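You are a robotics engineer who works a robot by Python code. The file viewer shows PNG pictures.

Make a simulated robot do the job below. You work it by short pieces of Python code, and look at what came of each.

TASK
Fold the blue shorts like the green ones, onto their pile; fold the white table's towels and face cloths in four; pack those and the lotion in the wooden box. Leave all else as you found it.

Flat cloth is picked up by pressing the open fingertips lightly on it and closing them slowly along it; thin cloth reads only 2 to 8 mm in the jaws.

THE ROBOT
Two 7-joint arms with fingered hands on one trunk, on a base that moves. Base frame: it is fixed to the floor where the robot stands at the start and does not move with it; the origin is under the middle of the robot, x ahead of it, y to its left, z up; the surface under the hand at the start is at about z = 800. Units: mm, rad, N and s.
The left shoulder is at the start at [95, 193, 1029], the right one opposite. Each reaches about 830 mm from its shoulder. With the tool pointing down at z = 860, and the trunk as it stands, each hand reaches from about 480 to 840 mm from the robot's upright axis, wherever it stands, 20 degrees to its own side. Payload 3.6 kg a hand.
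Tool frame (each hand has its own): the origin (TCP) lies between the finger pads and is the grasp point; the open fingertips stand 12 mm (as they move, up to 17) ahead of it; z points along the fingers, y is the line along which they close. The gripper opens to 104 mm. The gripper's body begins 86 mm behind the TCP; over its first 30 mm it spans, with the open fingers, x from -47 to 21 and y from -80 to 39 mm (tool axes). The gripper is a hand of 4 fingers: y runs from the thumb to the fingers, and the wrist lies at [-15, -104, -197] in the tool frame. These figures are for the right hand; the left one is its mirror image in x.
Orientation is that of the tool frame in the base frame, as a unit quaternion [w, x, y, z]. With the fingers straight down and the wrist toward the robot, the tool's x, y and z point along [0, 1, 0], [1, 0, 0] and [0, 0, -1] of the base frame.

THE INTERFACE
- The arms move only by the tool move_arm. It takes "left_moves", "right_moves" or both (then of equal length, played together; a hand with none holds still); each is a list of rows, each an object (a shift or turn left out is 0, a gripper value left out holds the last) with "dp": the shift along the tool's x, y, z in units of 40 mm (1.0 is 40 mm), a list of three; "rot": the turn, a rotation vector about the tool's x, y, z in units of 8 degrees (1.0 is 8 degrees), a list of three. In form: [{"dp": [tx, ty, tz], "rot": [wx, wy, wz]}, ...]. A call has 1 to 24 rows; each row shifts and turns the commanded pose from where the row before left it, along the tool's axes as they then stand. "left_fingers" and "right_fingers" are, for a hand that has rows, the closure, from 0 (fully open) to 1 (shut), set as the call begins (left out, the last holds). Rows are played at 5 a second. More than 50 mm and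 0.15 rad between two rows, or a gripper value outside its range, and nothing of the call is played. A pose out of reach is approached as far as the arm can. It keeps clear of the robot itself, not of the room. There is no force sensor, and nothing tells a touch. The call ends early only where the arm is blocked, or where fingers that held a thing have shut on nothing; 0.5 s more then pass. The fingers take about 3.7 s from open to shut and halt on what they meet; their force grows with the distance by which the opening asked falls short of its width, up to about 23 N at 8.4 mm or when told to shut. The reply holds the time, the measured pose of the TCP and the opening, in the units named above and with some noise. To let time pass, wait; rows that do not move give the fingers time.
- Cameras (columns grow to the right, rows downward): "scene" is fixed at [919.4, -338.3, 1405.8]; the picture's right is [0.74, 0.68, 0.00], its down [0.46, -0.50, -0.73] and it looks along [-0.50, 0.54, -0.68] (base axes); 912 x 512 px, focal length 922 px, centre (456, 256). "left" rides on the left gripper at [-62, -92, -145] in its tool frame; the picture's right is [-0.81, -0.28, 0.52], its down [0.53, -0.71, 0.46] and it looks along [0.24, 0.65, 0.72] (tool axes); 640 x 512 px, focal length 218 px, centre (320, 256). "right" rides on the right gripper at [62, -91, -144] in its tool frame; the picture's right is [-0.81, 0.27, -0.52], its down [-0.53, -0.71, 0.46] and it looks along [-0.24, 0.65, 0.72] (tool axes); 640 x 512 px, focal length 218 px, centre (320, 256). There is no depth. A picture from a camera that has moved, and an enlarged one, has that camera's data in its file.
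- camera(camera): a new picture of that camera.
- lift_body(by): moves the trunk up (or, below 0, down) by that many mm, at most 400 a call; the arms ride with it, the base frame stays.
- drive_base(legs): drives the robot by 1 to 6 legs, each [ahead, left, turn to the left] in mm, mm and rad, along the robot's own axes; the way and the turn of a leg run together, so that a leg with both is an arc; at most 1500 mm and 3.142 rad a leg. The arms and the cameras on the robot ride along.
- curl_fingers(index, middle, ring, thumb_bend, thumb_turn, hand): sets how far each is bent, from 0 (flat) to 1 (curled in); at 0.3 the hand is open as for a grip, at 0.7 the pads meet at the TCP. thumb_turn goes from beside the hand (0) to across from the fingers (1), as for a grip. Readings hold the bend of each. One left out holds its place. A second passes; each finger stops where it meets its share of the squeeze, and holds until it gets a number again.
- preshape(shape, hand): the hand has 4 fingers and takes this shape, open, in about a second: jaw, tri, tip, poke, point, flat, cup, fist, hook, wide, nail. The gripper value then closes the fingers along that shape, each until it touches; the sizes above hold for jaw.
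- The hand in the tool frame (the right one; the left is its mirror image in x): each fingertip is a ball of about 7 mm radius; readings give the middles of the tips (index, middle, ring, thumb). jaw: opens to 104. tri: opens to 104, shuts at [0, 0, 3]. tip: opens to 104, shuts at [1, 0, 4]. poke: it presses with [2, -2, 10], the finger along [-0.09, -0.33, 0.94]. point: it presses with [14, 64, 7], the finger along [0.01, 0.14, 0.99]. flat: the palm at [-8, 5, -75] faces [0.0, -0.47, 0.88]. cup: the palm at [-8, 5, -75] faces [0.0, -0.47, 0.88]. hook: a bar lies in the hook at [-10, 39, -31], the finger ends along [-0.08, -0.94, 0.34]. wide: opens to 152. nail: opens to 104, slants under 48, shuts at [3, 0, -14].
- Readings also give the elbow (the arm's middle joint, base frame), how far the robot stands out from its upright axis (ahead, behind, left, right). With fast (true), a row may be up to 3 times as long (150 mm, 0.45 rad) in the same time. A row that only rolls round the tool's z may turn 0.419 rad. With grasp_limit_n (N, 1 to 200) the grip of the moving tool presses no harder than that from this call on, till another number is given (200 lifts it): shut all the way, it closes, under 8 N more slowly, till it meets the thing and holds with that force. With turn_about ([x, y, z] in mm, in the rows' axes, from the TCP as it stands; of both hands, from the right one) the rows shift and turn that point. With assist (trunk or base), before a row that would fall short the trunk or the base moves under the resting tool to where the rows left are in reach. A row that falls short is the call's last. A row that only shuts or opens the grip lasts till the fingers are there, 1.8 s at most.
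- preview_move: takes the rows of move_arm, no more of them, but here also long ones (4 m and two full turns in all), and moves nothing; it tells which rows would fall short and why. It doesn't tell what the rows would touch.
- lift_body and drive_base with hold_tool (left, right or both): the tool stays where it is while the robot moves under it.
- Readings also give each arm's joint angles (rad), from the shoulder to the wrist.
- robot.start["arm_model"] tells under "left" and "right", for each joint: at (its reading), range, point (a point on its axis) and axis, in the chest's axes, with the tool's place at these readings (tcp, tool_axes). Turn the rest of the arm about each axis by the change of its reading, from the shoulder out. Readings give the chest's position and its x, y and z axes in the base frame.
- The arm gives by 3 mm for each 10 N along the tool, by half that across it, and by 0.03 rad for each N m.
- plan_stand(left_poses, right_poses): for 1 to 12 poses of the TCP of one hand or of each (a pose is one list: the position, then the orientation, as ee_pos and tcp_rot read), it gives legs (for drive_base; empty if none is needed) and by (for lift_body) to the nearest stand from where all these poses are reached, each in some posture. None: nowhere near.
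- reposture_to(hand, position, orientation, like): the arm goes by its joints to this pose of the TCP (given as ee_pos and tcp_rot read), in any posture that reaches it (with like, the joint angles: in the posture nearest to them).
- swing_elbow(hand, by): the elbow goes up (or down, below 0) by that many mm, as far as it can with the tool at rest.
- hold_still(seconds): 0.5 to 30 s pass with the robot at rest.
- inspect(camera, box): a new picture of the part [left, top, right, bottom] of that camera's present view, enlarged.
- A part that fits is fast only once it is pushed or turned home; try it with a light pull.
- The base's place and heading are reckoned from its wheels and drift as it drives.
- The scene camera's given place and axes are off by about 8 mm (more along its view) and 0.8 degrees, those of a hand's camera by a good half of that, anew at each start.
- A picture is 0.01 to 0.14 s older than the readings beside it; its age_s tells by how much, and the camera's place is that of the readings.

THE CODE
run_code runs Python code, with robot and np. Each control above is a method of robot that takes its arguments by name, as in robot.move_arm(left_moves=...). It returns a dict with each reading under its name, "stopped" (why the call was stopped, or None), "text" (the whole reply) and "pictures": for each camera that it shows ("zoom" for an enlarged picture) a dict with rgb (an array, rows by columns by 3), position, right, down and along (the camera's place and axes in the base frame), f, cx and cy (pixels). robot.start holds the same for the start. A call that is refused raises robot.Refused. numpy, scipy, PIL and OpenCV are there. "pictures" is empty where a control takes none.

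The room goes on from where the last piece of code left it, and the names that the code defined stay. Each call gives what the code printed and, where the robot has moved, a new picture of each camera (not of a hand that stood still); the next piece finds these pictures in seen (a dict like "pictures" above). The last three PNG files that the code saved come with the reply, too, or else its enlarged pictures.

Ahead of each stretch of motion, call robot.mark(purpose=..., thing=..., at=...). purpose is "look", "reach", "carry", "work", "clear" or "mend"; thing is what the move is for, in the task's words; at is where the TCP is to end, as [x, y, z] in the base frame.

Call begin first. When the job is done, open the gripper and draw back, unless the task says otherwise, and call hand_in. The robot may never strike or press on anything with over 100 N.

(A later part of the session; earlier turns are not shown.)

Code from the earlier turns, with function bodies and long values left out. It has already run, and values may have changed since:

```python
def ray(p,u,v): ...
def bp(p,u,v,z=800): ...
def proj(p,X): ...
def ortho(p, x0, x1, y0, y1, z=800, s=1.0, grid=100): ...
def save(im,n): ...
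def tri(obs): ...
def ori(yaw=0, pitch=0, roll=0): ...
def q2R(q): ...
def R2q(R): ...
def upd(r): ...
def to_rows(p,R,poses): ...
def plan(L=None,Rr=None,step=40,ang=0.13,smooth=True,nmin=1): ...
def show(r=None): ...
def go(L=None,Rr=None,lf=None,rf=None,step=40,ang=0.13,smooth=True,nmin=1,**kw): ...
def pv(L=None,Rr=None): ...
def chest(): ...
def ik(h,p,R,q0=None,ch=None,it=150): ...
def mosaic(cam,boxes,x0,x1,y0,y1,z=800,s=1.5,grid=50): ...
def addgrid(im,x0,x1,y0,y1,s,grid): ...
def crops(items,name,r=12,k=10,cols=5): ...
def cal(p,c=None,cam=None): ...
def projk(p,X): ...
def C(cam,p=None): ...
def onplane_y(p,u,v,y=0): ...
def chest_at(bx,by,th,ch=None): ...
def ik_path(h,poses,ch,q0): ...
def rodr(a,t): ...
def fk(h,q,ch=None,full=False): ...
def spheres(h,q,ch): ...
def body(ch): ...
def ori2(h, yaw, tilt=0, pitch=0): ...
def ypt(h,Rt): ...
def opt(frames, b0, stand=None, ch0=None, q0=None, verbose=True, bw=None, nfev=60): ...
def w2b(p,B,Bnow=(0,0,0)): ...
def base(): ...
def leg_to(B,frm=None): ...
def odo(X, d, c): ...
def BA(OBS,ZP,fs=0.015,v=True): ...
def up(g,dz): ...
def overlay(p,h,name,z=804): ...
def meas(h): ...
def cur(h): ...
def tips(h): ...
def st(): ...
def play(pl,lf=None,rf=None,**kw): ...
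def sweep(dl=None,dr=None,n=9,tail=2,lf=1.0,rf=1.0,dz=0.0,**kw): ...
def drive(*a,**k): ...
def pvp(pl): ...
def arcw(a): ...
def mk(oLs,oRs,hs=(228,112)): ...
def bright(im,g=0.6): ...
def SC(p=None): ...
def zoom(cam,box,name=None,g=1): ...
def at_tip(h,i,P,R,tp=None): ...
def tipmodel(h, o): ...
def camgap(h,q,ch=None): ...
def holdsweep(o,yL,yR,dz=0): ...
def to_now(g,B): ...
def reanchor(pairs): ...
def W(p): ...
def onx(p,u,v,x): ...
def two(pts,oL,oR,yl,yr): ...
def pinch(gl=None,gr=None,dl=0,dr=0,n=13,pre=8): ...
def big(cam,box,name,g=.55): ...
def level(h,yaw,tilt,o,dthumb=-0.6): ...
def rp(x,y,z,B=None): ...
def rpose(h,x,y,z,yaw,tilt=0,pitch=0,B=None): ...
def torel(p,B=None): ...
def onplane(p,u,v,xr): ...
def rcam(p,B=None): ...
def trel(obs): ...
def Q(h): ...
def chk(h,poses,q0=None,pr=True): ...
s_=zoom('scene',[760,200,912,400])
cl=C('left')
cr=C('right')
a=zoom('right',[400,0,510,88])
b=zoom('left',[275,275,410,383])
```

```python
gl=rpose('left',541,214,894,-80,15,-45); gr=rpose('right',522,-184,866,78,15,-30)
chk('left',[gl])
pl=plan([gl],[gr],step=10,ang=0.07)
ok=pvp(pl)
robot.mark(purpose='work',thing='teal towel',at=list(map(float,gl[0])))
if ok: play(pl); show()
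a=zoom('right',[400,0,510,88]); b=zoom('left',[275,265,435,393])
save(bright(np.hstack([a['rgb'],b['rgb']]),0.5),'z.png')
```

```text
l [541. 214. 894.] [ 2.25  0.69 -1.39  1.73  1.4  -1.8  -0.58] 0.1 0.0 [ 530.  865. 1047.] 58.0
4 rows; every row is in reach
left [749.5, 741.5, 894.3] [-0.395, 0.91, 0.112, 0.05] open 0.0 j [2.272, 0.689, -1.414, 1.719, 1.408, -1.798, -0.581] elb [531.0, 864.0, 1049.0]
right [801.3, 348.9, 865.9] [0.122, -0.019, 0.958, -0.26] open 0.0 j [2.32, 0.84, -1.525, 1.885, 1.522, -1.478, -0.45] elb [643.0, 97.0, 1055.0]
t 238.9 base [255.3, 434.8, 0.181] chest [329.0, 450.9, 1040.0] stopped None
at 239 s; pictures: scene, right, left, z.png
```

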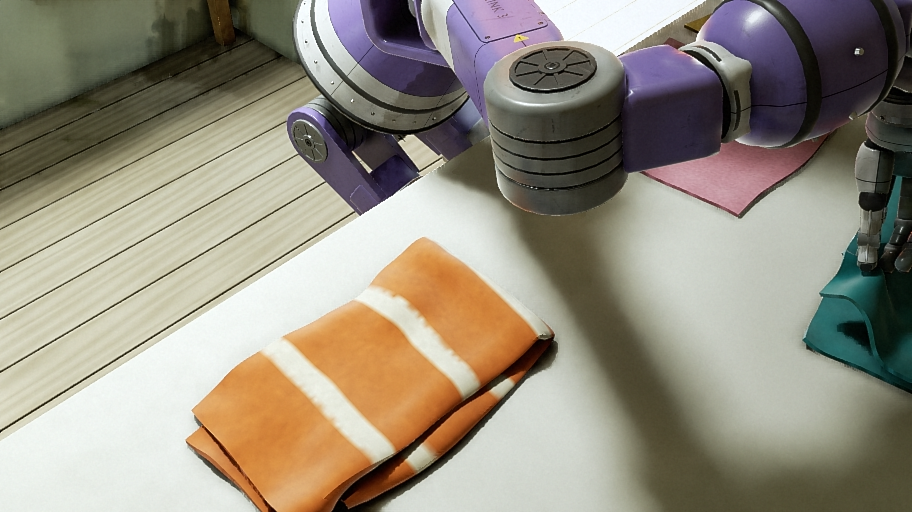

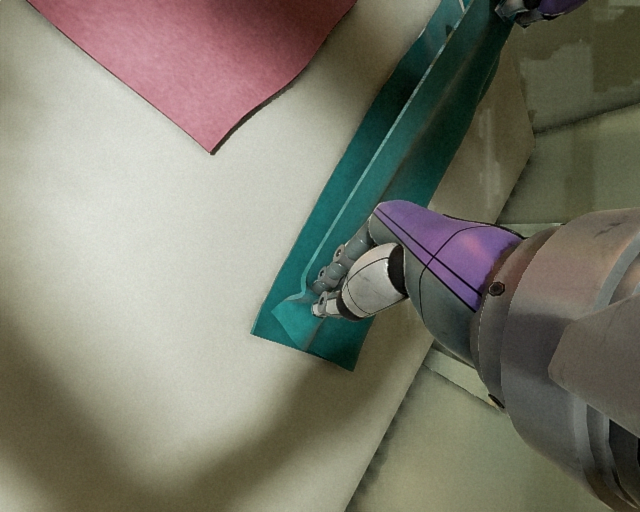

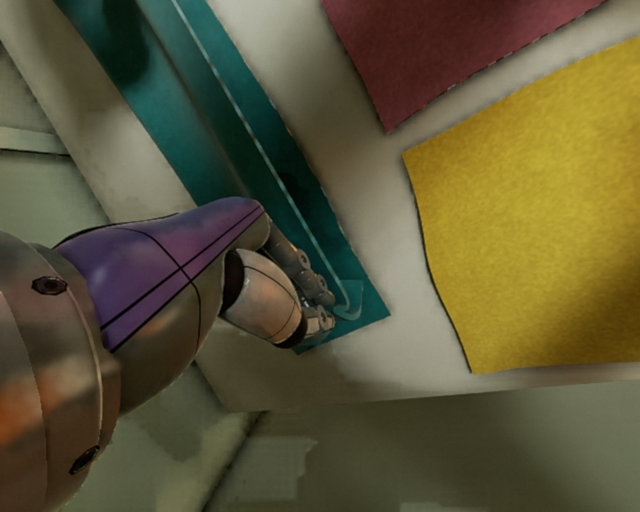

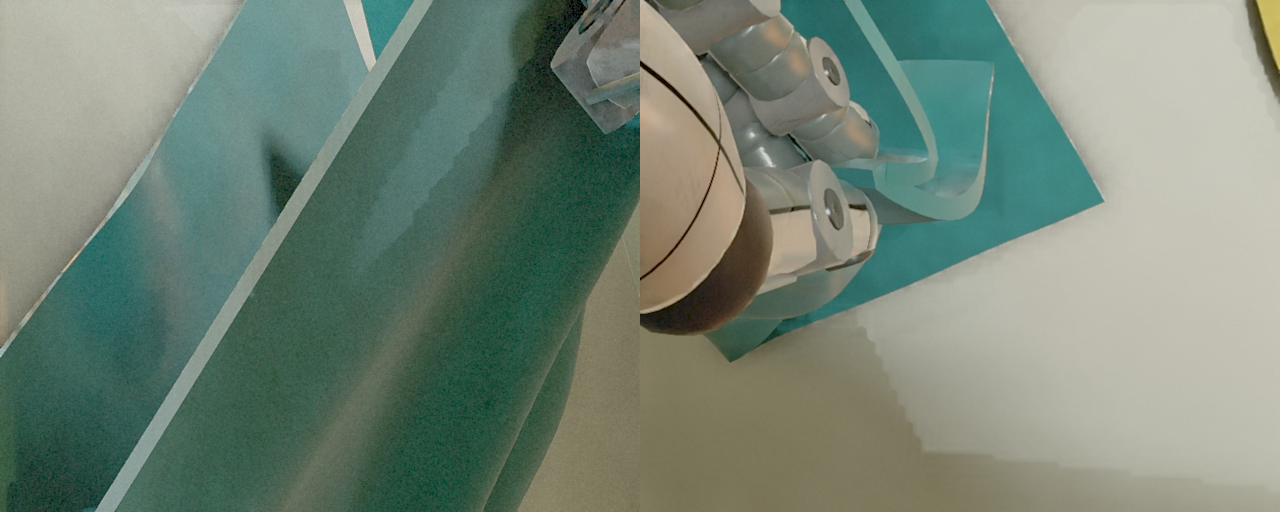

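```python
print([np.round(torel(bp(b,355,62,z))) for z in (825,835,845)])
wl=[(543,214,870,-45),(552,188,860,-44),(558,166,845,-40),(556,168,832,-34),(548,192,828,-31),(541,212,828,-30)]
wr=[(521,-184,858),(520,-183,850),(518,-182,840),(516,-182,833),(515,-186,830),(514,-189,829)]
L=[rpose('left',x,y,z,-80,15,p) for x,y,z,p in wl]; R_=[rpose('right',x,y,z,78,15,-30) for x,y,z in wr]
pl=plan(L[:4],R_[:4],step=10,ang=0.07)
ok=pvp(pl)
robot.mark(purpose='work',thing='teal towel',at=list(map(float,L[-1][0])))
if ok: play(pl); show()
a=zoom('right',[230,260,390,388]); b=zoom('left',[275,265,435,393])
save(bright(np.hstack([a['rgb'],b['rgb']]),0.5),'z.png')
```

```text
[array([522., 232., 825.]), array([519., 229., 835.]), array([515., 227., 845.])]
10 rows; every row is in reach
left [771.5, 702.3, 832.2] [-0.309, 0.939, 0.129, 0.074] open 0.0 j [2.115, 0.681, -1.374, 1.721, 1.347, -1.58, -0.539] elb [533.0, 862.0, 1010.0]
right [796.6, 346.4, 832.8] [0.123, -0.023, 0.958, -0.26] open 0.0 j [2.274, 0.862, -1.574, 1.923, 1.466, -1.41, -0.436] elb [641.0, 91.0, 1043.0]
t 241.7 base [255.3, 434.8, 0.181] chest [328.9, 450.7, 1040.4] stopped None
at 242 s; pictures: scene, right, left, z.png
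```

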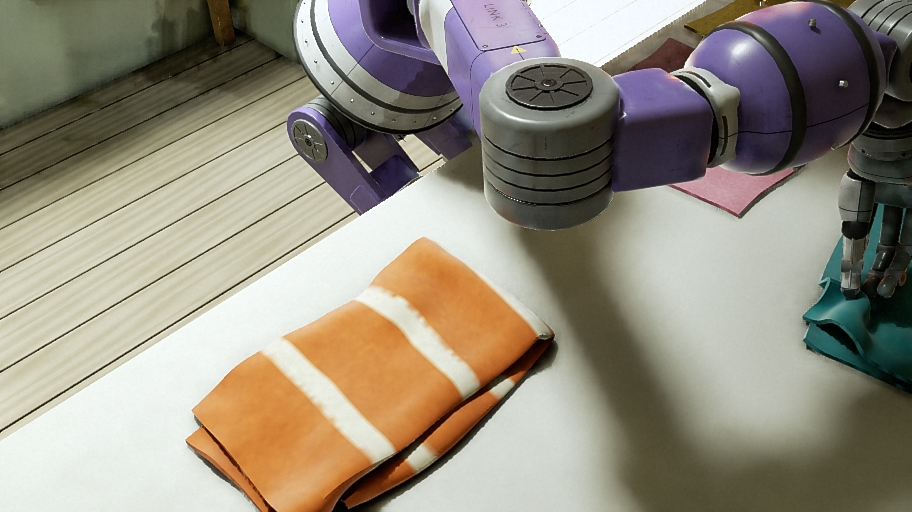

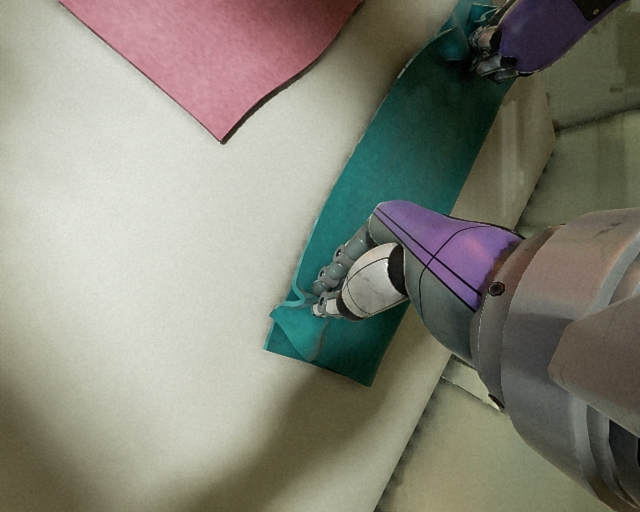

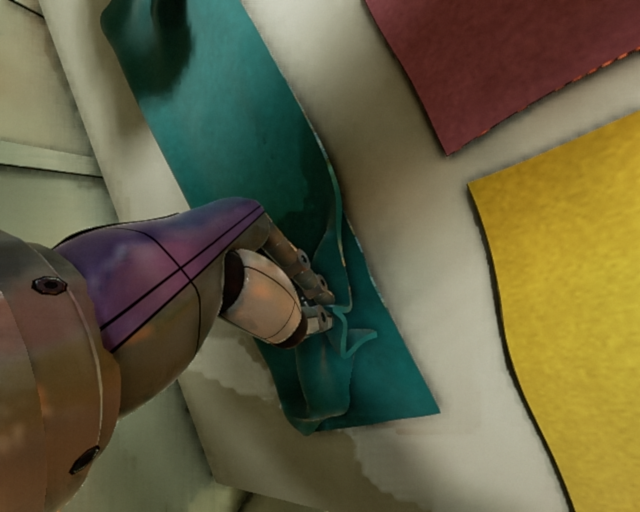

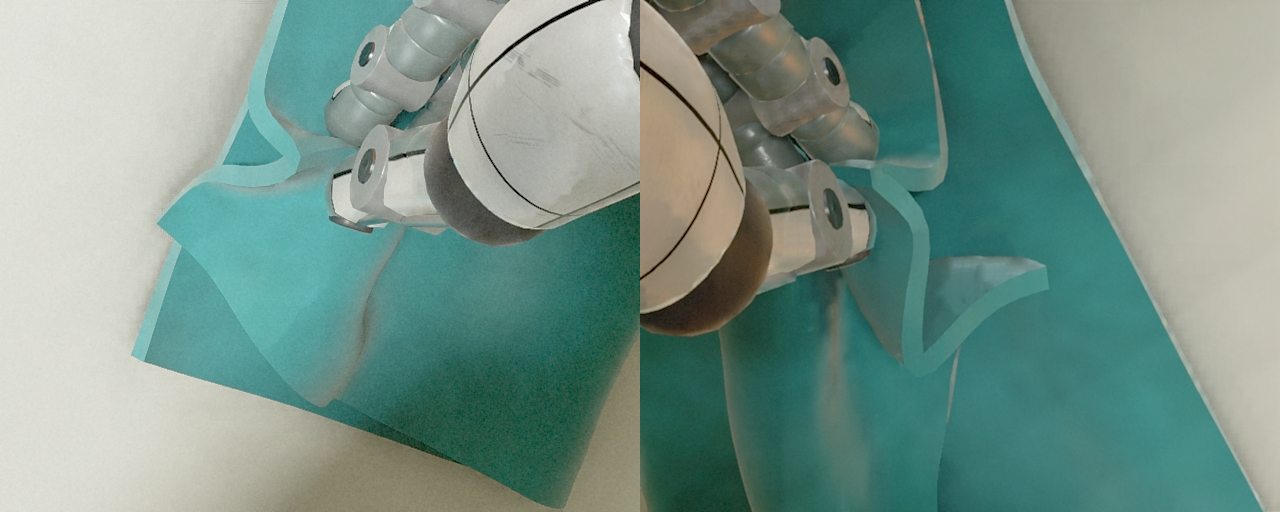

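```python
for nm,(u,v) in dict(tip=(405,278),knee=(280,370),top=(235,175),side1=(290,260),side2=(318,348),side3=(298,500)).items():
    print(nm,[np.round(torel(bp(b,u,v,z))) for z in (810,820,830,840)])
print([np.round(torel(t)) for t in tips('left')])
a2=zoom('right',[415,0,535,96]); b2=zoom('left',[255,300,445,452])
save(bright(np.hstack([a2['rgb'],b2['rgb']]),0.5),'z.png')
```

```text
tip [array([537., 215., 810.]), array([532., 212., 820.]), array([528., 209., 830.]), array([523., 205., 840.])]
knee [array([576., 224., 810.]), array([569., 220., 820.]), array([562., 216., 830.]), array([555., 212., 840.])]
top [array([560., 181., 810.]), array([554., 180., 820.]), array([548., 178., 830.]), array([542., 177., 840.])]
side1 [array([559., 203., 810.]), array([553., 200., 820.]), array([547., 197., 830.]), array([541., 195., 840.])]
side2 [array([564., 223., 810.]), array([558., 219., 820.]), array([552., 215., 830.]), array([545., 211., 840.])]
side3 [array([589., 253., 810.]), array([581., 247., 820.]), array([574., 242., 830.]), array([566., 236., 840.])]
[array([551., 170., 828.]), array([566., 172., 831.]), array([582., 171., 838.]), array([557., 182., 838.])]
at 242 s; pictures: z.png
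```

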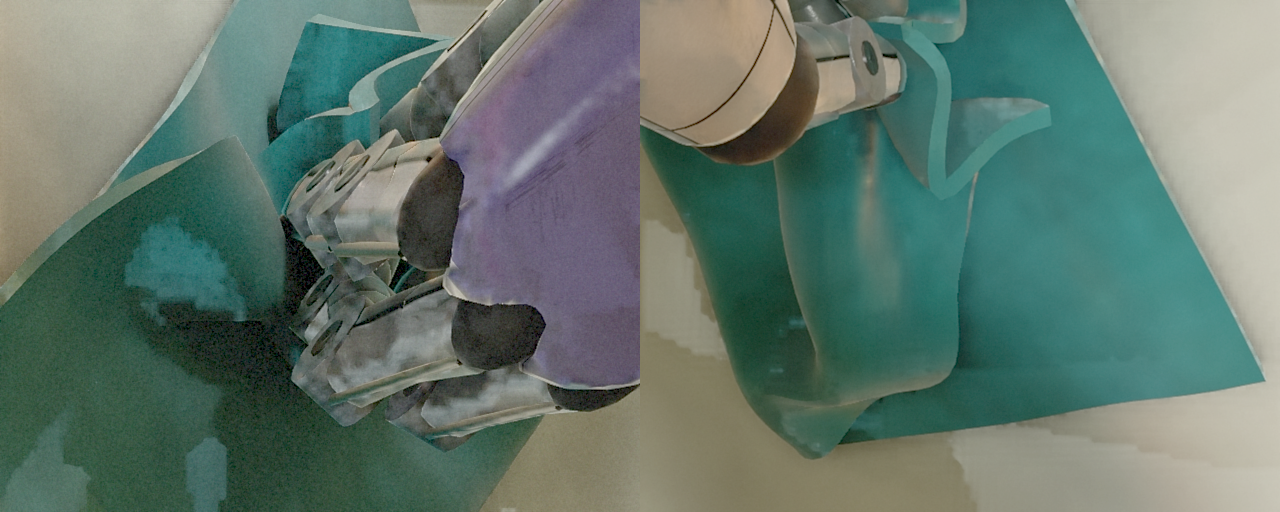

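```python
print(trel([(b,405,278),(a2,312,18)]), trel([(b,280,370),(a2,460,38)]))
robot.mark(purpose='mend',thing='teal towel',at=list(map(float,rp(545,178,880))))
L=[rpose('left',554,168,833,-80,15,-28),rpose('left',552,168,836,-80,15,-22)]
R_=[rpose('right',516,-189,830,78,15,-28),rpose('right',516,-196,828,78,15,-24)]
play(plan(L,R_,step=3,nmin=6),lf=0.72)
go([rpose('left',548,172,858,-80,15,-12),rpose('left',540,180,882,-80,15,-5)],None,step=14)
show()
a2=zoom('right',[400,0,560,128]); b2=zoom('left',[255,230,445,382])
save(bright(np.hstack([a2['rgb'],b2['rgb']]),0.5),'z.png')
```

```text
[533. 213. 818.] [557. 213. 838.]
left [753.2, 709.4, 882.1] [-0.067, 0.975, 0.17, 0.125] open 30.5 j [2.004, 1.002, -1.126, 1.866, 1.651, -1.262, -0.663] elb [450.0, 922.0, 1002.0]
right [799.1, 332.0, 827.9] [0.124, -0.017, 0.969, -0.212] open 0.0 j [2.236, 0.963, -1.541, 1.943, 1.497, -1.321, -0.508] elb [622.0, 66.0, 1035.0]
t 244.8 base [255.3, 434.8, 0.181] chest [329.0, 450.7, 1040.3] stopped None
at 245 s; pictures: scene, right, left, z.png
```

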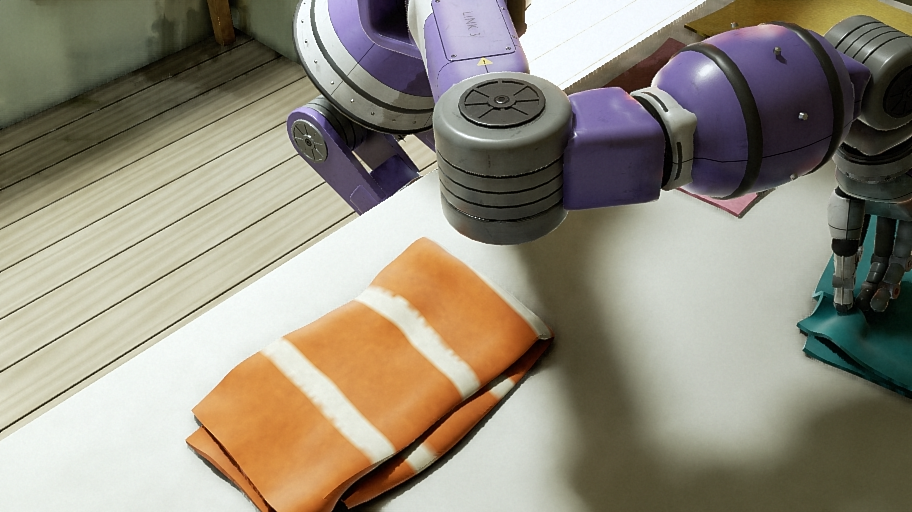

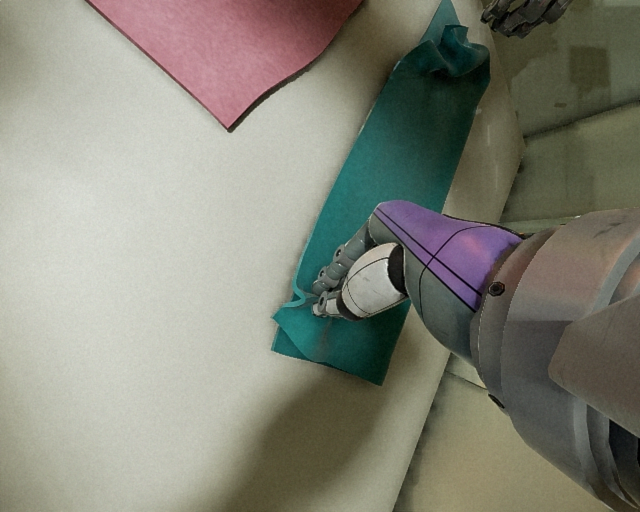

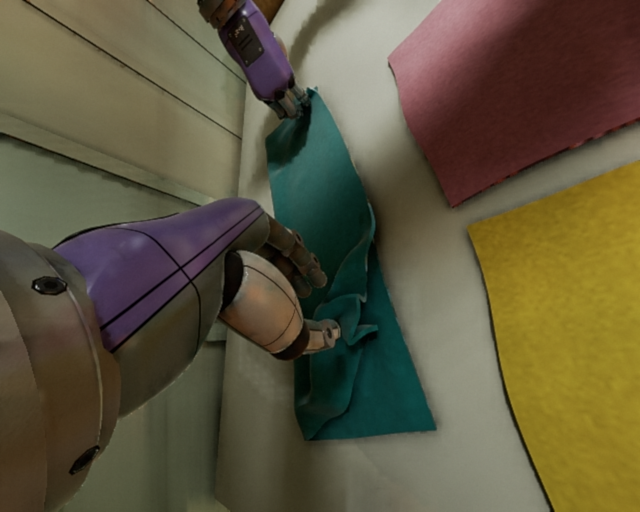

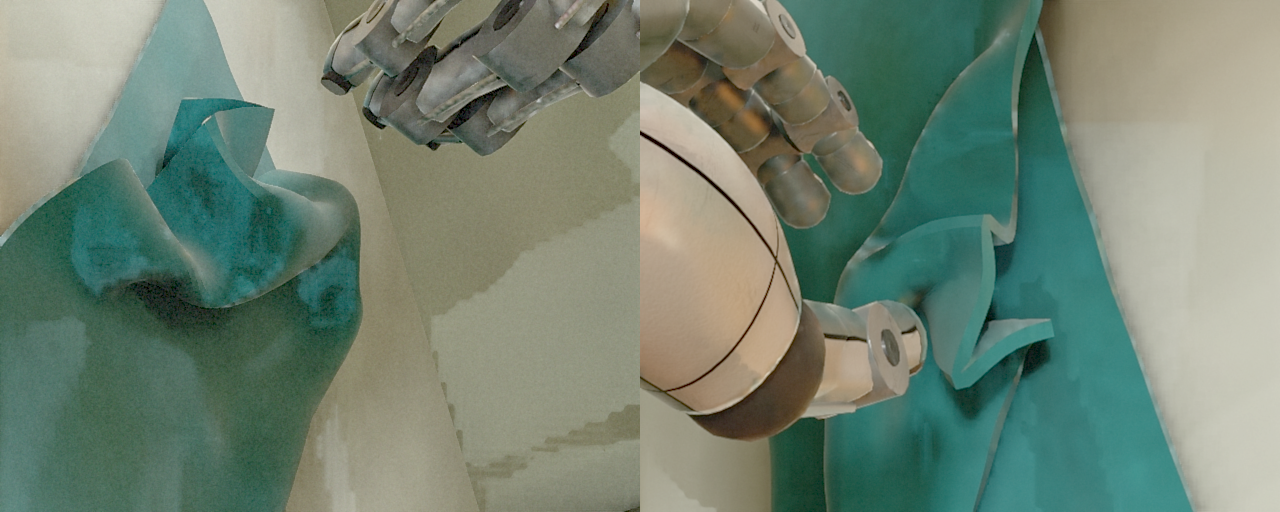

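```python
a3=zoom('right',[415,10,495,74]); b3=zoom('left',[285,270,405,366]); b4=zoom('left',[265,325,445,469])
save(bright(np.hstack([a3['rgb'],b3['rgb']]),0.5),'z.png'); save(bright(b4['rgb'],0.5),'z2.png')
print('tip',trel([(b2,413,328),(a2,180,98)]),tri([(b2,413,328),(a2,180,98)])[1])
print('knee',trel([(b2,320,385),(a2,273,108)]),tri([(b2,320,385),(a2,273,108)])[1])
print('top',trel([(b2,350,220),(a2,212,115)]),tri([(b2,350,220),(a2,212,115)])[1])
```

```text
tip [531. 200. 819.] [array([ 1.5, -0.3]), array([1.1, 0.2])]
knee [555. 208. 836.] [array([-0.4,  0.1]), array([-0.3, -0.4])]
top [531. 170. 835.] [array([-3.3,  0.8]), array([-2.7, -1.5])]
at 245 s; pictures: z.png, z2.png
```

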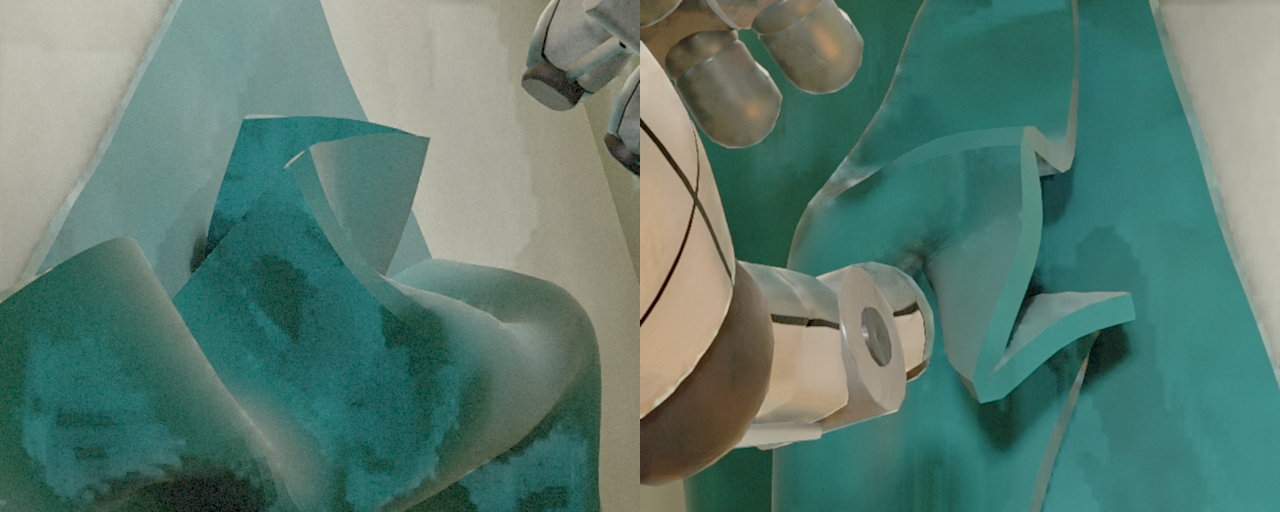

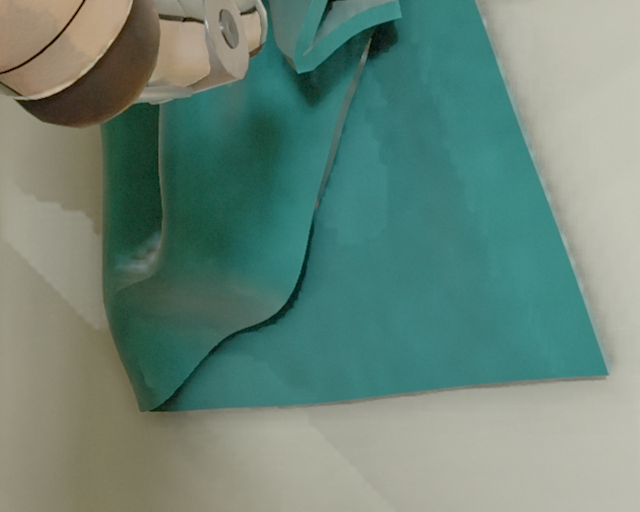

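```python
robot.mark(purpose='mend',thing='teal towel',at=list(map(float,rp(540,201,825))))
r=robot.preshape(shape='tip',hand='left'); upd(r)
g=rpose('left',531,201,856,-80,15,0)
play(plan([g],None,step=3,nmin=12),lf=0.77)
show()
def tool_tips(h):
    p,R=meas(h); return np.round(R.inv().apply(np.array(tips(h))-p),1)
print(tool_tips('left')); print([np.round(torel(t)) for t in tips('left')])
a2=zoom('right',[400,0,560,128]); b2=zoom('left',[255,230,445,382])
save(bright(np.hstack([a2['rgb'],b2['rgb']]),0.5),'z.png')
```

```text
left [741.0, 727.9, 855.0] [-0.022, 0.976, 0.177, 0.127] open 25.2 j [1.881, 1.112, -1.093, 1.887, 1.726, -1.138, -0.778] elb [415.0, 936.0, 989.0]
right [799.1, 332.2, 828.0] [0.124, -0.017, 0.969, -0.212] open 0.0 j [2.236, 0.963, -1.541, 1.943, 1.497, -1.321, -0.508] elb [622.0, 66.0, 1035.0]
t 248.5 base [255.2, 434.8, 0.181] chest [328.9, 450.8, 1040.3] stopped None
[[ -1.2  17.6   3.8]
 [  8.5  -4.9 -47.3]
 [ 25.   -6.7 -56.8]
 [  0.1 -20.3   3.2]]
[array([534., 183., 851.]), array([526., 205., 903.]), array([539., 209., 916.]), array([528., 221., 852.])]
at 249 s; pictures: scene, left, z.png
```

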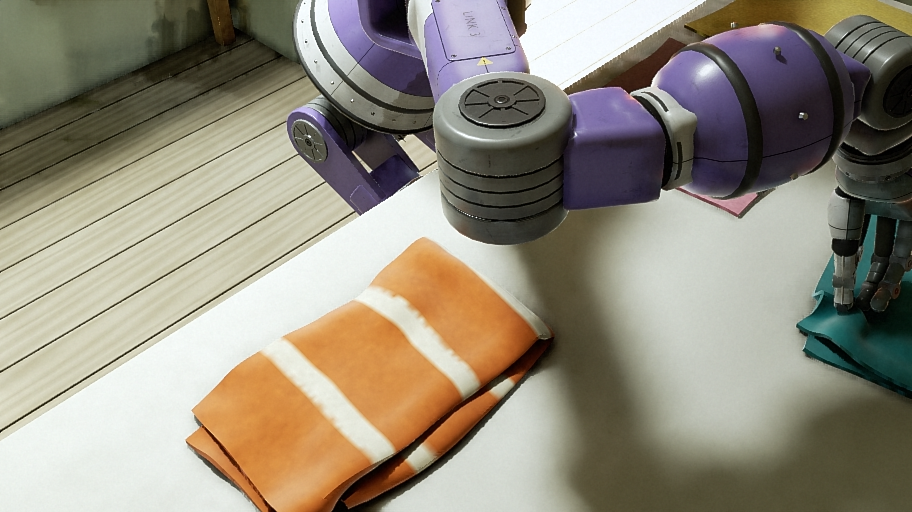

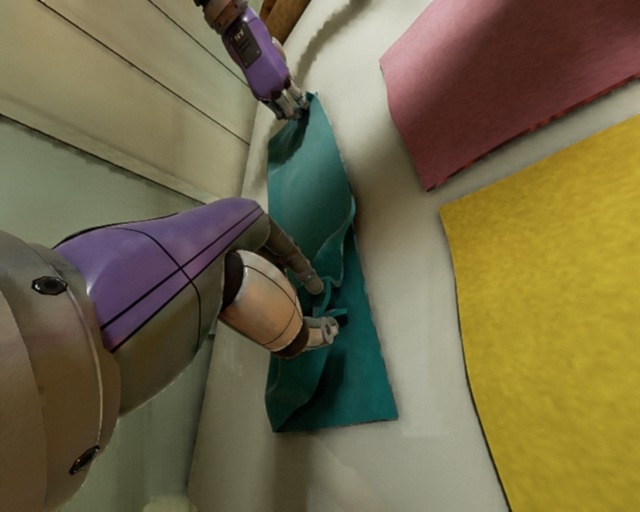

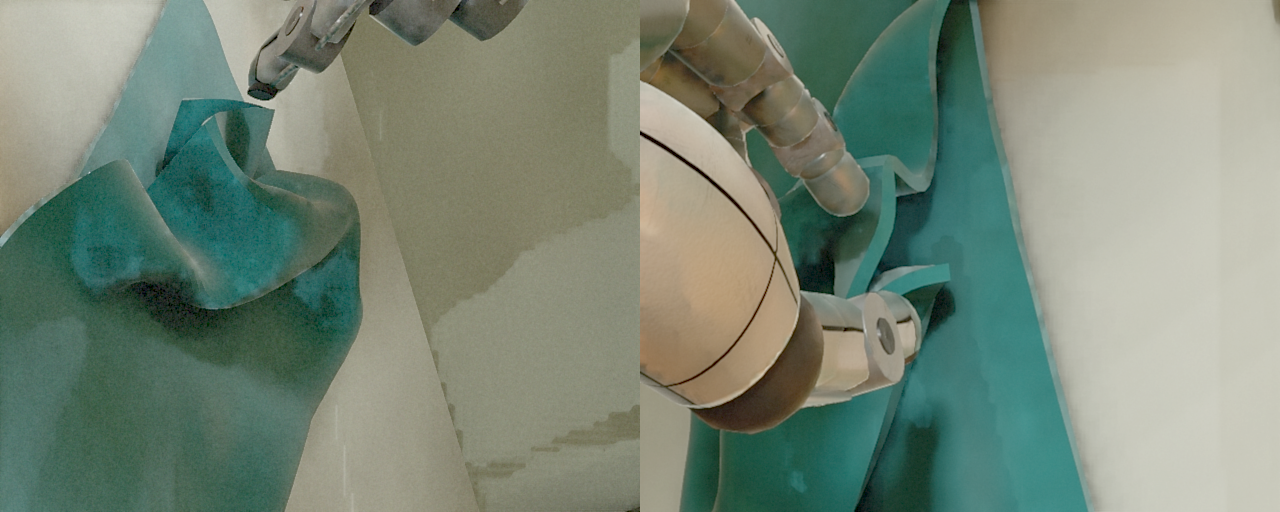

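```python
T=np.array(tips('left'))
print(proj(a2,T[0]),proj(b2,T[0]),proj(b2,T[3]))
print('idx',trel([(b2,201,186),(a2,266,82)]),np.round(torel(T[0])))
print('tip',trel([(b2,309,272),(a2,181,99)]),tri([(b2,309,272),(a2,181,99)])[1])
print('top',trel([(b2,248,160),(a2,212,115)]),tri([(b2,248,160),(a2,212,115)])[1])
```

```text
(array([280.25152385,  46.72573833]), np.float64(259.001353803189)) (array([212.11149636, 196.58223642]), np.float64(191.32739903927137)) (array([251.98741158, 334.999335  ]), np.float64(166.5931230306568))
idx [538. 177. 848.] [534. 183. 851.]
tip [531. 200. 819.] [array([ 2.6, -0.6]), array([2. , 0.4])]
top [532. 169. 836.] [array([ 0.5, -0.1]), array([ 0.3, -0.1])]
at 249 s; pictures: none, as the robot has not moved
```

```python
robot.mark(purpose='mend',thing='teal towel',at=list(map(float,rp(538,198,824))))
go([rpose('left',521,205,842,-82,15,0),rpose('left',524,206,828,-84,15,0),rpose('left',535,206,824,-86,15,0)],None,step=8)
b2=zoom('left',[285,260,395,348]); 
play(plan([rpose('left',538,199,824,-86,15,0)],None,step=2,nmin=6),lf=1.0); 
show(); print(tool_tips('left'))
a3=zoom('right',[400,0,560,128]); b3=zoom('left',[285,260,395,348])
save(bright(np.hstack([a3['rgb'],b2['rgb'],b3['rgb']]),0.5),'z.png')
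```

```text
left [748.6, 727.3, 824.5] [-0.014, 0.984, 0.123, 0.129] open 0.0 j [1.84, 1.077, -1.131, 1.805, 1.777, -1.117, -0.97] elb [423.0, 931.0, 980.0]
right [799.1, 332.2, 828.0] [0.124, -0.017, 0.969, -0.212] open 0.0 j [2.232, 0.962, -1.543, 1.941, 1.496, -1.319, -0.508] elb [622.0, 66.0, 1036.0]
t 251.8 base [255.2, 434.8, 0.181] chest [328.6, 450.8, 1041.5] stopped None
[[ -1.8   5.7   5.1]
 [  8.5  -4.9 -47.3]
 [ 25.   -6.7 -56.8]
 [  0.2  -5.7   3.9]]
at 252 s; pictures: scene, left, z.png
```

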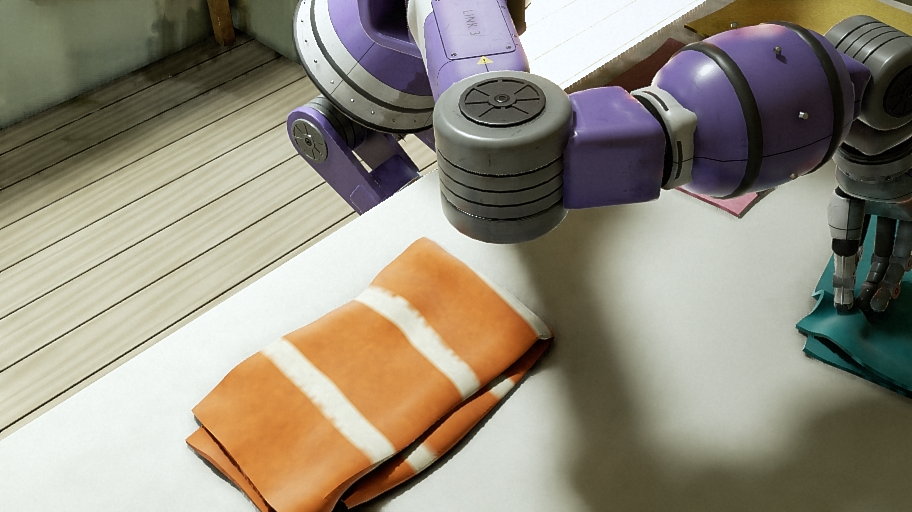

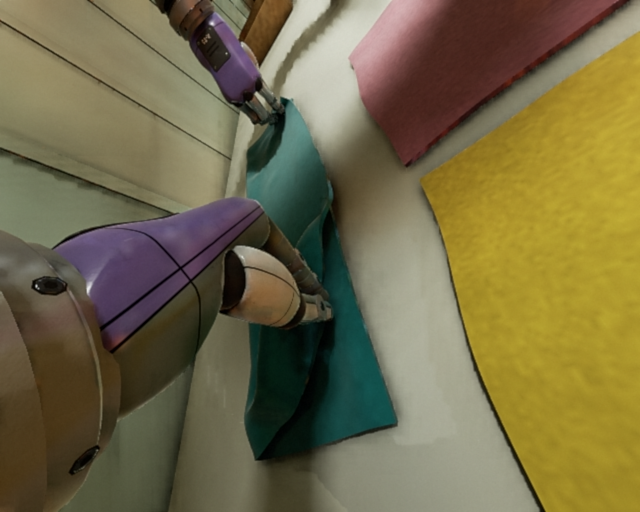

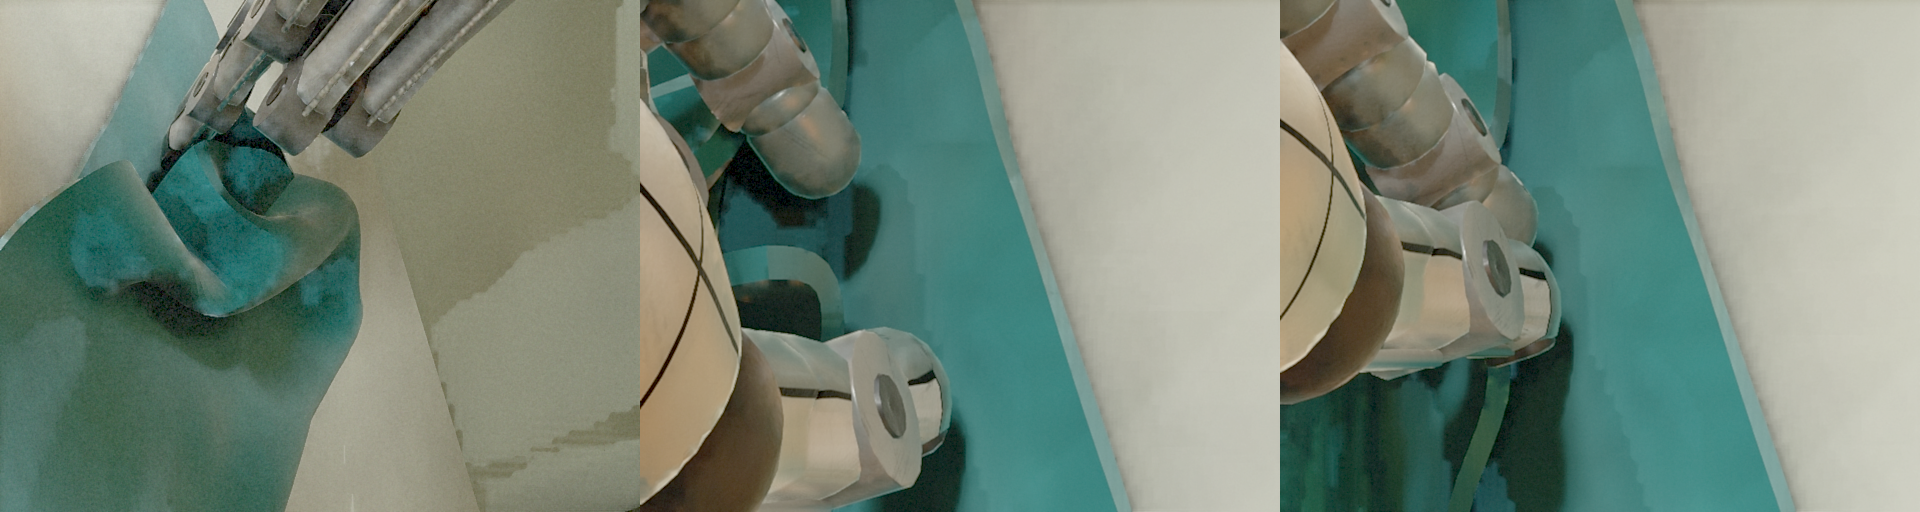

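```python
robot.mark(purpose='mend',thing='teal towel',at=list(map(float,rp(550,203,858))))
play(plan([rpose('left',528,201,830,-84,15,0),rpose('left',528,203,850,-74,13,0),rpose('left',540,205,862,-62,10,0)],None,step=6,nmin=8),lf=0.64)
show()
a2=zoom('right',[400,0,560,128]); b2=zoom('left',[255,230,445,382])
save(bright(np.hstack([a2['rgb'],b2['rgb']]),0.5),'z.png')
```

```text
left [749.8, 733.4, 862.3] [-0.028, 0.941, 0.326, 0.083] open 34.2 j [1.922, 1.101, -1.117, 1.906, 1.578, -1.134, -0.386] elb [419.0, 934.0, 996.0]
right [799.1, 332.2, 828.0] [0.124, -0.017, 0.969, -0.212] open 0.0 j [2.232, 0.962, -1.543, 1.941, 1.496, -1.319, -0.508] elb [622.0, 66.0, 1036.0]
t 254.1 base [255.3, 434.8, 0.181] chest [328.7, 450.7, 1041.5] stopped None
at 254 s; pictures: scene, left, z.png
```

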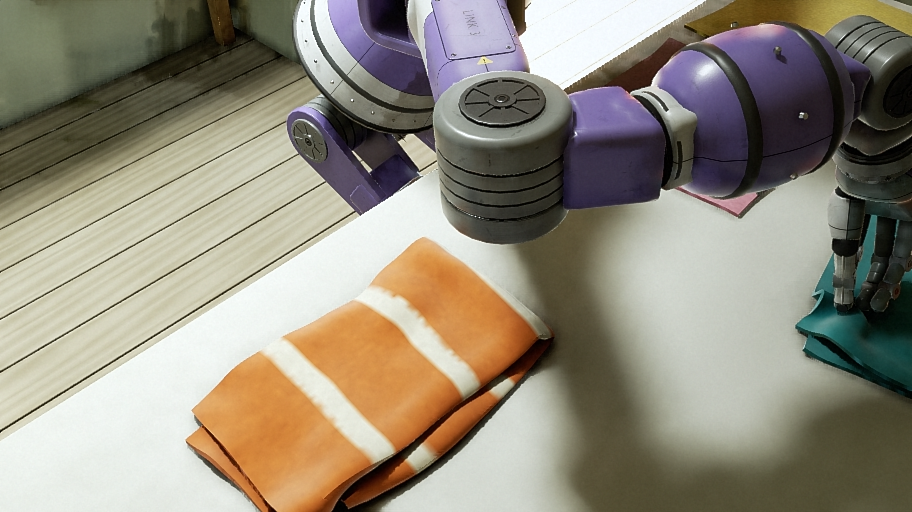

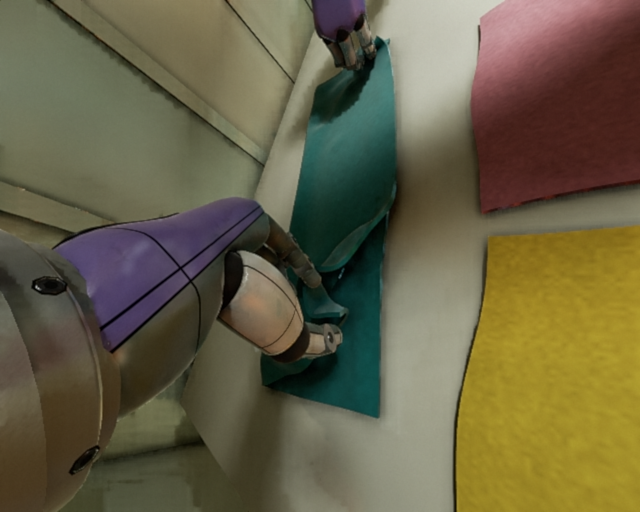

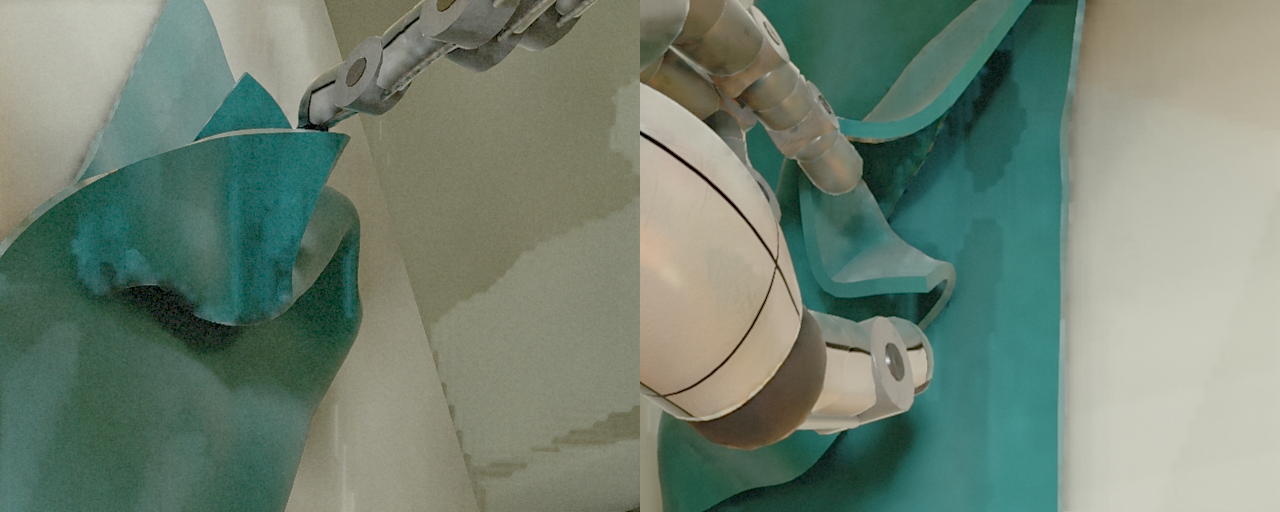

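```python
a3=zoom('right',[425,5,505,69]); b3=zoom('left',[290,255,385,331])
save(bright(np.hstack([a3['rgb'],b3['rgb']]),0.5),'z.png')
print('tip',trel([(b2,288,285),(a2,245,72)]),tri([(b2,288,285),(a2,245,72)])[1])
for nm,(u,v) in dict(tip=(288,285),bend=(190,290),side=(312,270),s2=(283,328),S=(250,225),e2=(163,180)).items():
    print(nm,[np.round(torel(bp(b2,u,v,z))) for z in (812,825,835,845)])
print([np.round(torel(t)) for t in tips('left')])
```

```text
tip [540. 207. 834.] [array([1.9, 0.2]), array([1.6, 0.1])]
tip [array([557., 202., 812.]), array([547., 205., 825.]), array([540., 207., 835.]), array([532., 209., 845.])]
bend [array([597., 203., 812.]), array([584., 205., 825.]), array([575., 207., 835.]), array([565., 209., 845.])]
side [array([548., 198., 812.]), array([539., 201., 825.]), array([532., 204., 835.]), array([525., 206., 845.])]
s2 [array([558., 215., 812.]), array([548., 217., 825.]), array([541., 218., 835.]), array([533., 219., 845.])]
S [array([573., 183., 812.]), array([562., 187., 825.]), array([554., 190., 835.]), array([546., 193., 845.])]
e2 [array([616., 162., 812.]), array([602., 168., 825.]), array([592., 172., 835.]), array([581., 176., 845.])]
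[array([553., 183., 858.]), array([538., 209., 910.]), array([550., 218., 923.]), array([528., 227., 860.])]
at 254 s; pictures: z.png
```

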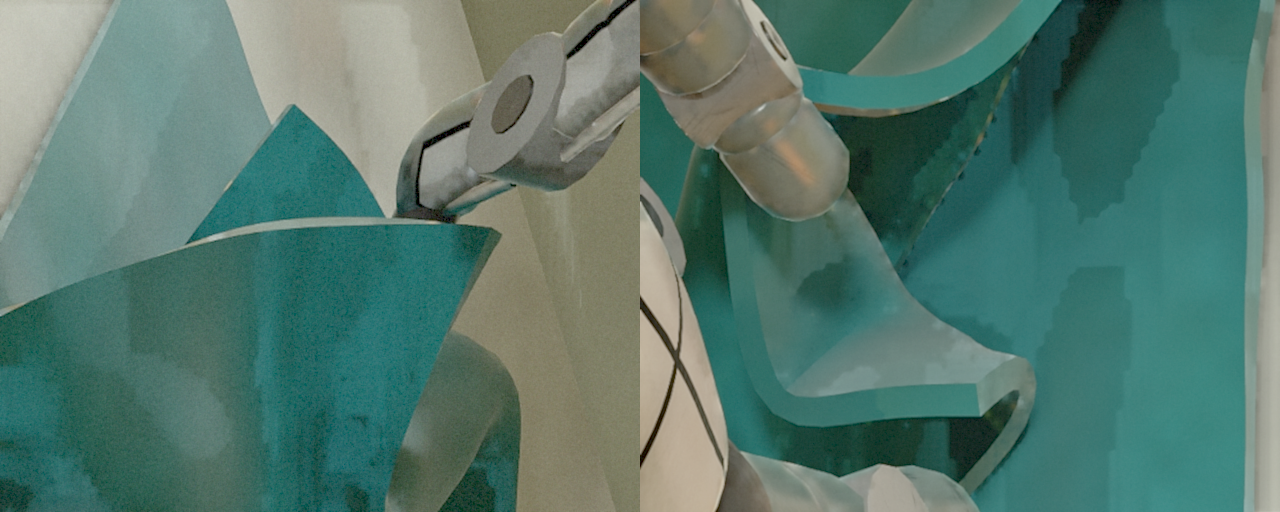

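```python
robot.mark(purpose='mend',thing='teal towel',at=list(map(float,rp(550,207,831))))
go([rpose('left',545,207,850,-76,10,8),rpose('left',549,208,831,-88,10,14)],None,step=8,ang=0.12)
b2=zoom('left',[285,260,395,348]); a3=zoom('right',[415,5,505,77]); print([np.round(torel(t)) for t in tips('left')])
save(bright(np.hstack([a3['rgb'],b2['rgb']]),0.5),'z.png')
```

```text
[array([551., 182., 833.]), array([548., 224., 877.]), array([563., 229., 888.]), array([547., 232., 823.])]
at 256 s; pictures: scene, left, z.png
```

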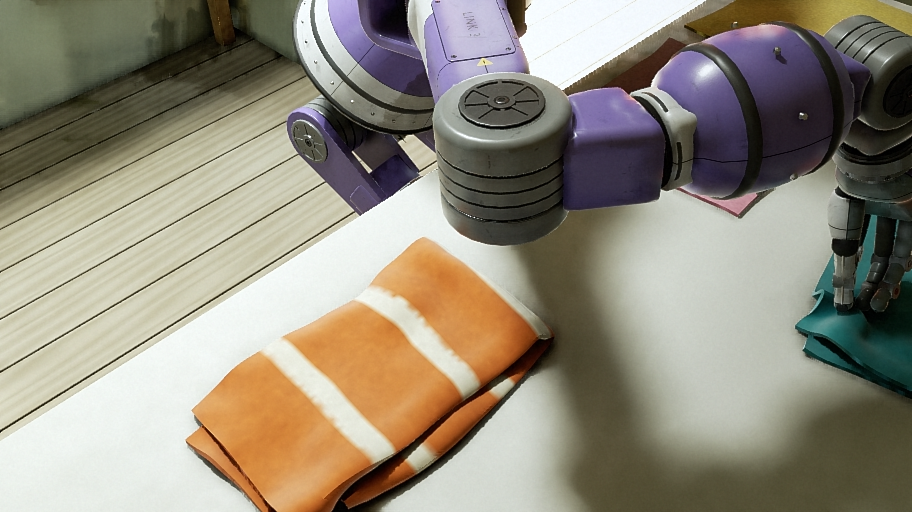

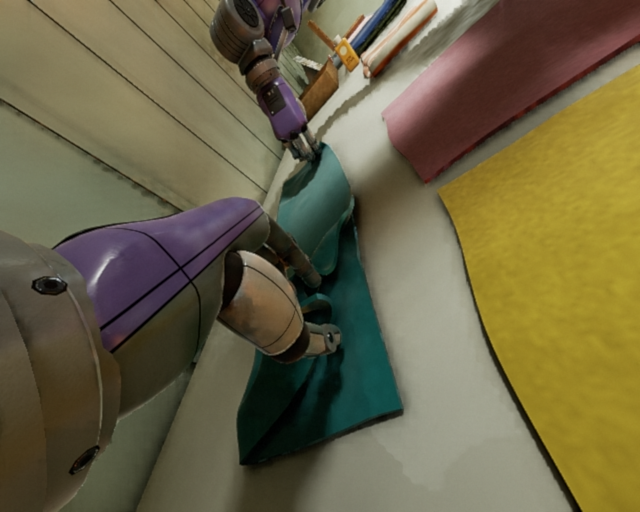

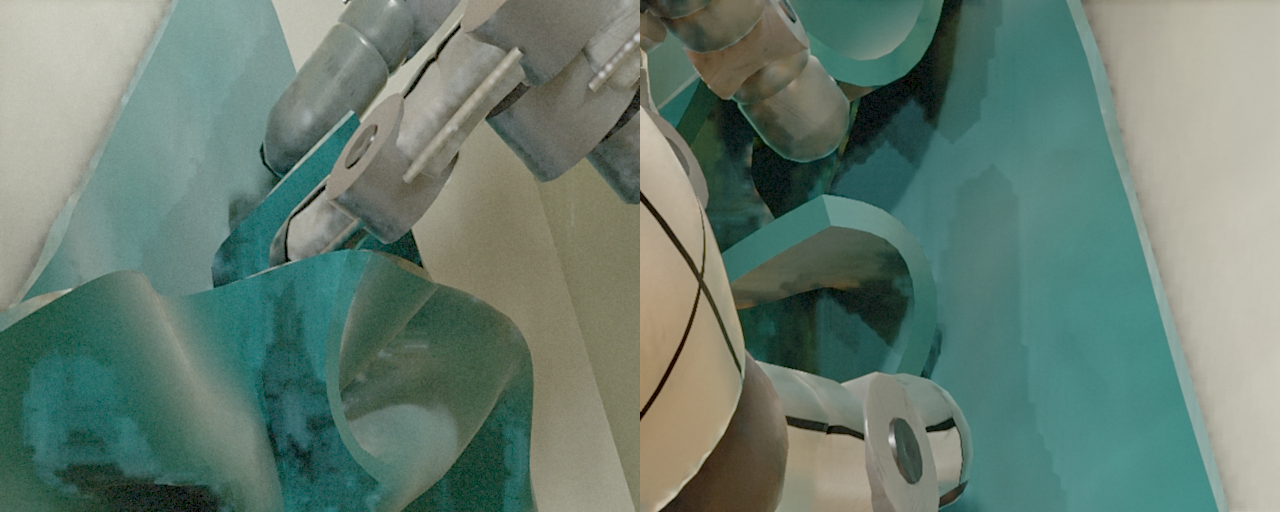

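```python
print('tip',trel([(b2,186,210),(a3,353,113)]),tri([(b2,186,210),(a3,353,113)])[1])
print('side low',trel([(b2,282,300),(a3,215,255)]),tri([(b2,282,300),(a3,215,255)])[1])
print('side mid',trel([(b2,255,232),(a3,285,180)]),tri([(b2,255,232),(a3,285,180)])[1])
T=np.array(tips('left')); print(proj(a3,T[0])[0],proj(a3,T[3])[0],proj(b2,T[0])[0],proj(b2,T[3])[0])
```

```text
tip [545. 204. 837.] [array([ 6.3, -0.6]), array([4.8, 0.3])]
side low [549. 203. 811.] [array([11.6, -1.6]), array([8.5, 1.9])]
side mid [545. 201. 825.] [array([-2.3,  0.2]), array([-1.9, -0.6])]
[322.15745484 238.09611651] [318.13234458 100.65228051] [169.46565887 130.52296282] [275.25142305 437.92631901]
at 256 s; pictures: none, as the robot has not moved
```

```python
go([rpose('left',556,207,832,-88,10,14)],None,step=8)
play(plan([rpose('left',556,206,833,-88,10,12)],None,step=2,nmin=7),lf=1.0)
show(); print(tool_tips('left'))
b2=zoom('left',[285,260,395,348]); a3=zoom('right',[415,5,505,77])
save(bright(np.hstack([a3['rgb'],b2['rgb']]),0.5),'z.png')
```

```text
left [764.8, 737.6, 833.0] [0.095, 0.984, 0.117, 0.095] open 0.0 j [1.785, 1.026, -1.045, 1.562, 2.054, -1.189, -1.203] elb [433.0, 924.0, 966.0]
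right [799.1, 332.2, 828.0] [0.124, -0.017, 0.969, -0.212] open 0.0 j [2.236, 0.963, -1.541, 1.943, 1.499, -1.323, -0.508] elb [622.0, 66.0, 1035.0]
t 258.1 base [255.3, 434.8, 0.181] chest [329.0, 450.8, 1039.8] stopped None
[[ -1.8   5.    3.8]
 [  9.1  -3.8 -49.6]
 [ 24.2  -6.6 -58. ]
 [  0.6  -7.3   3.1]]
at 258 s; pictures: scene, left, z.png
```

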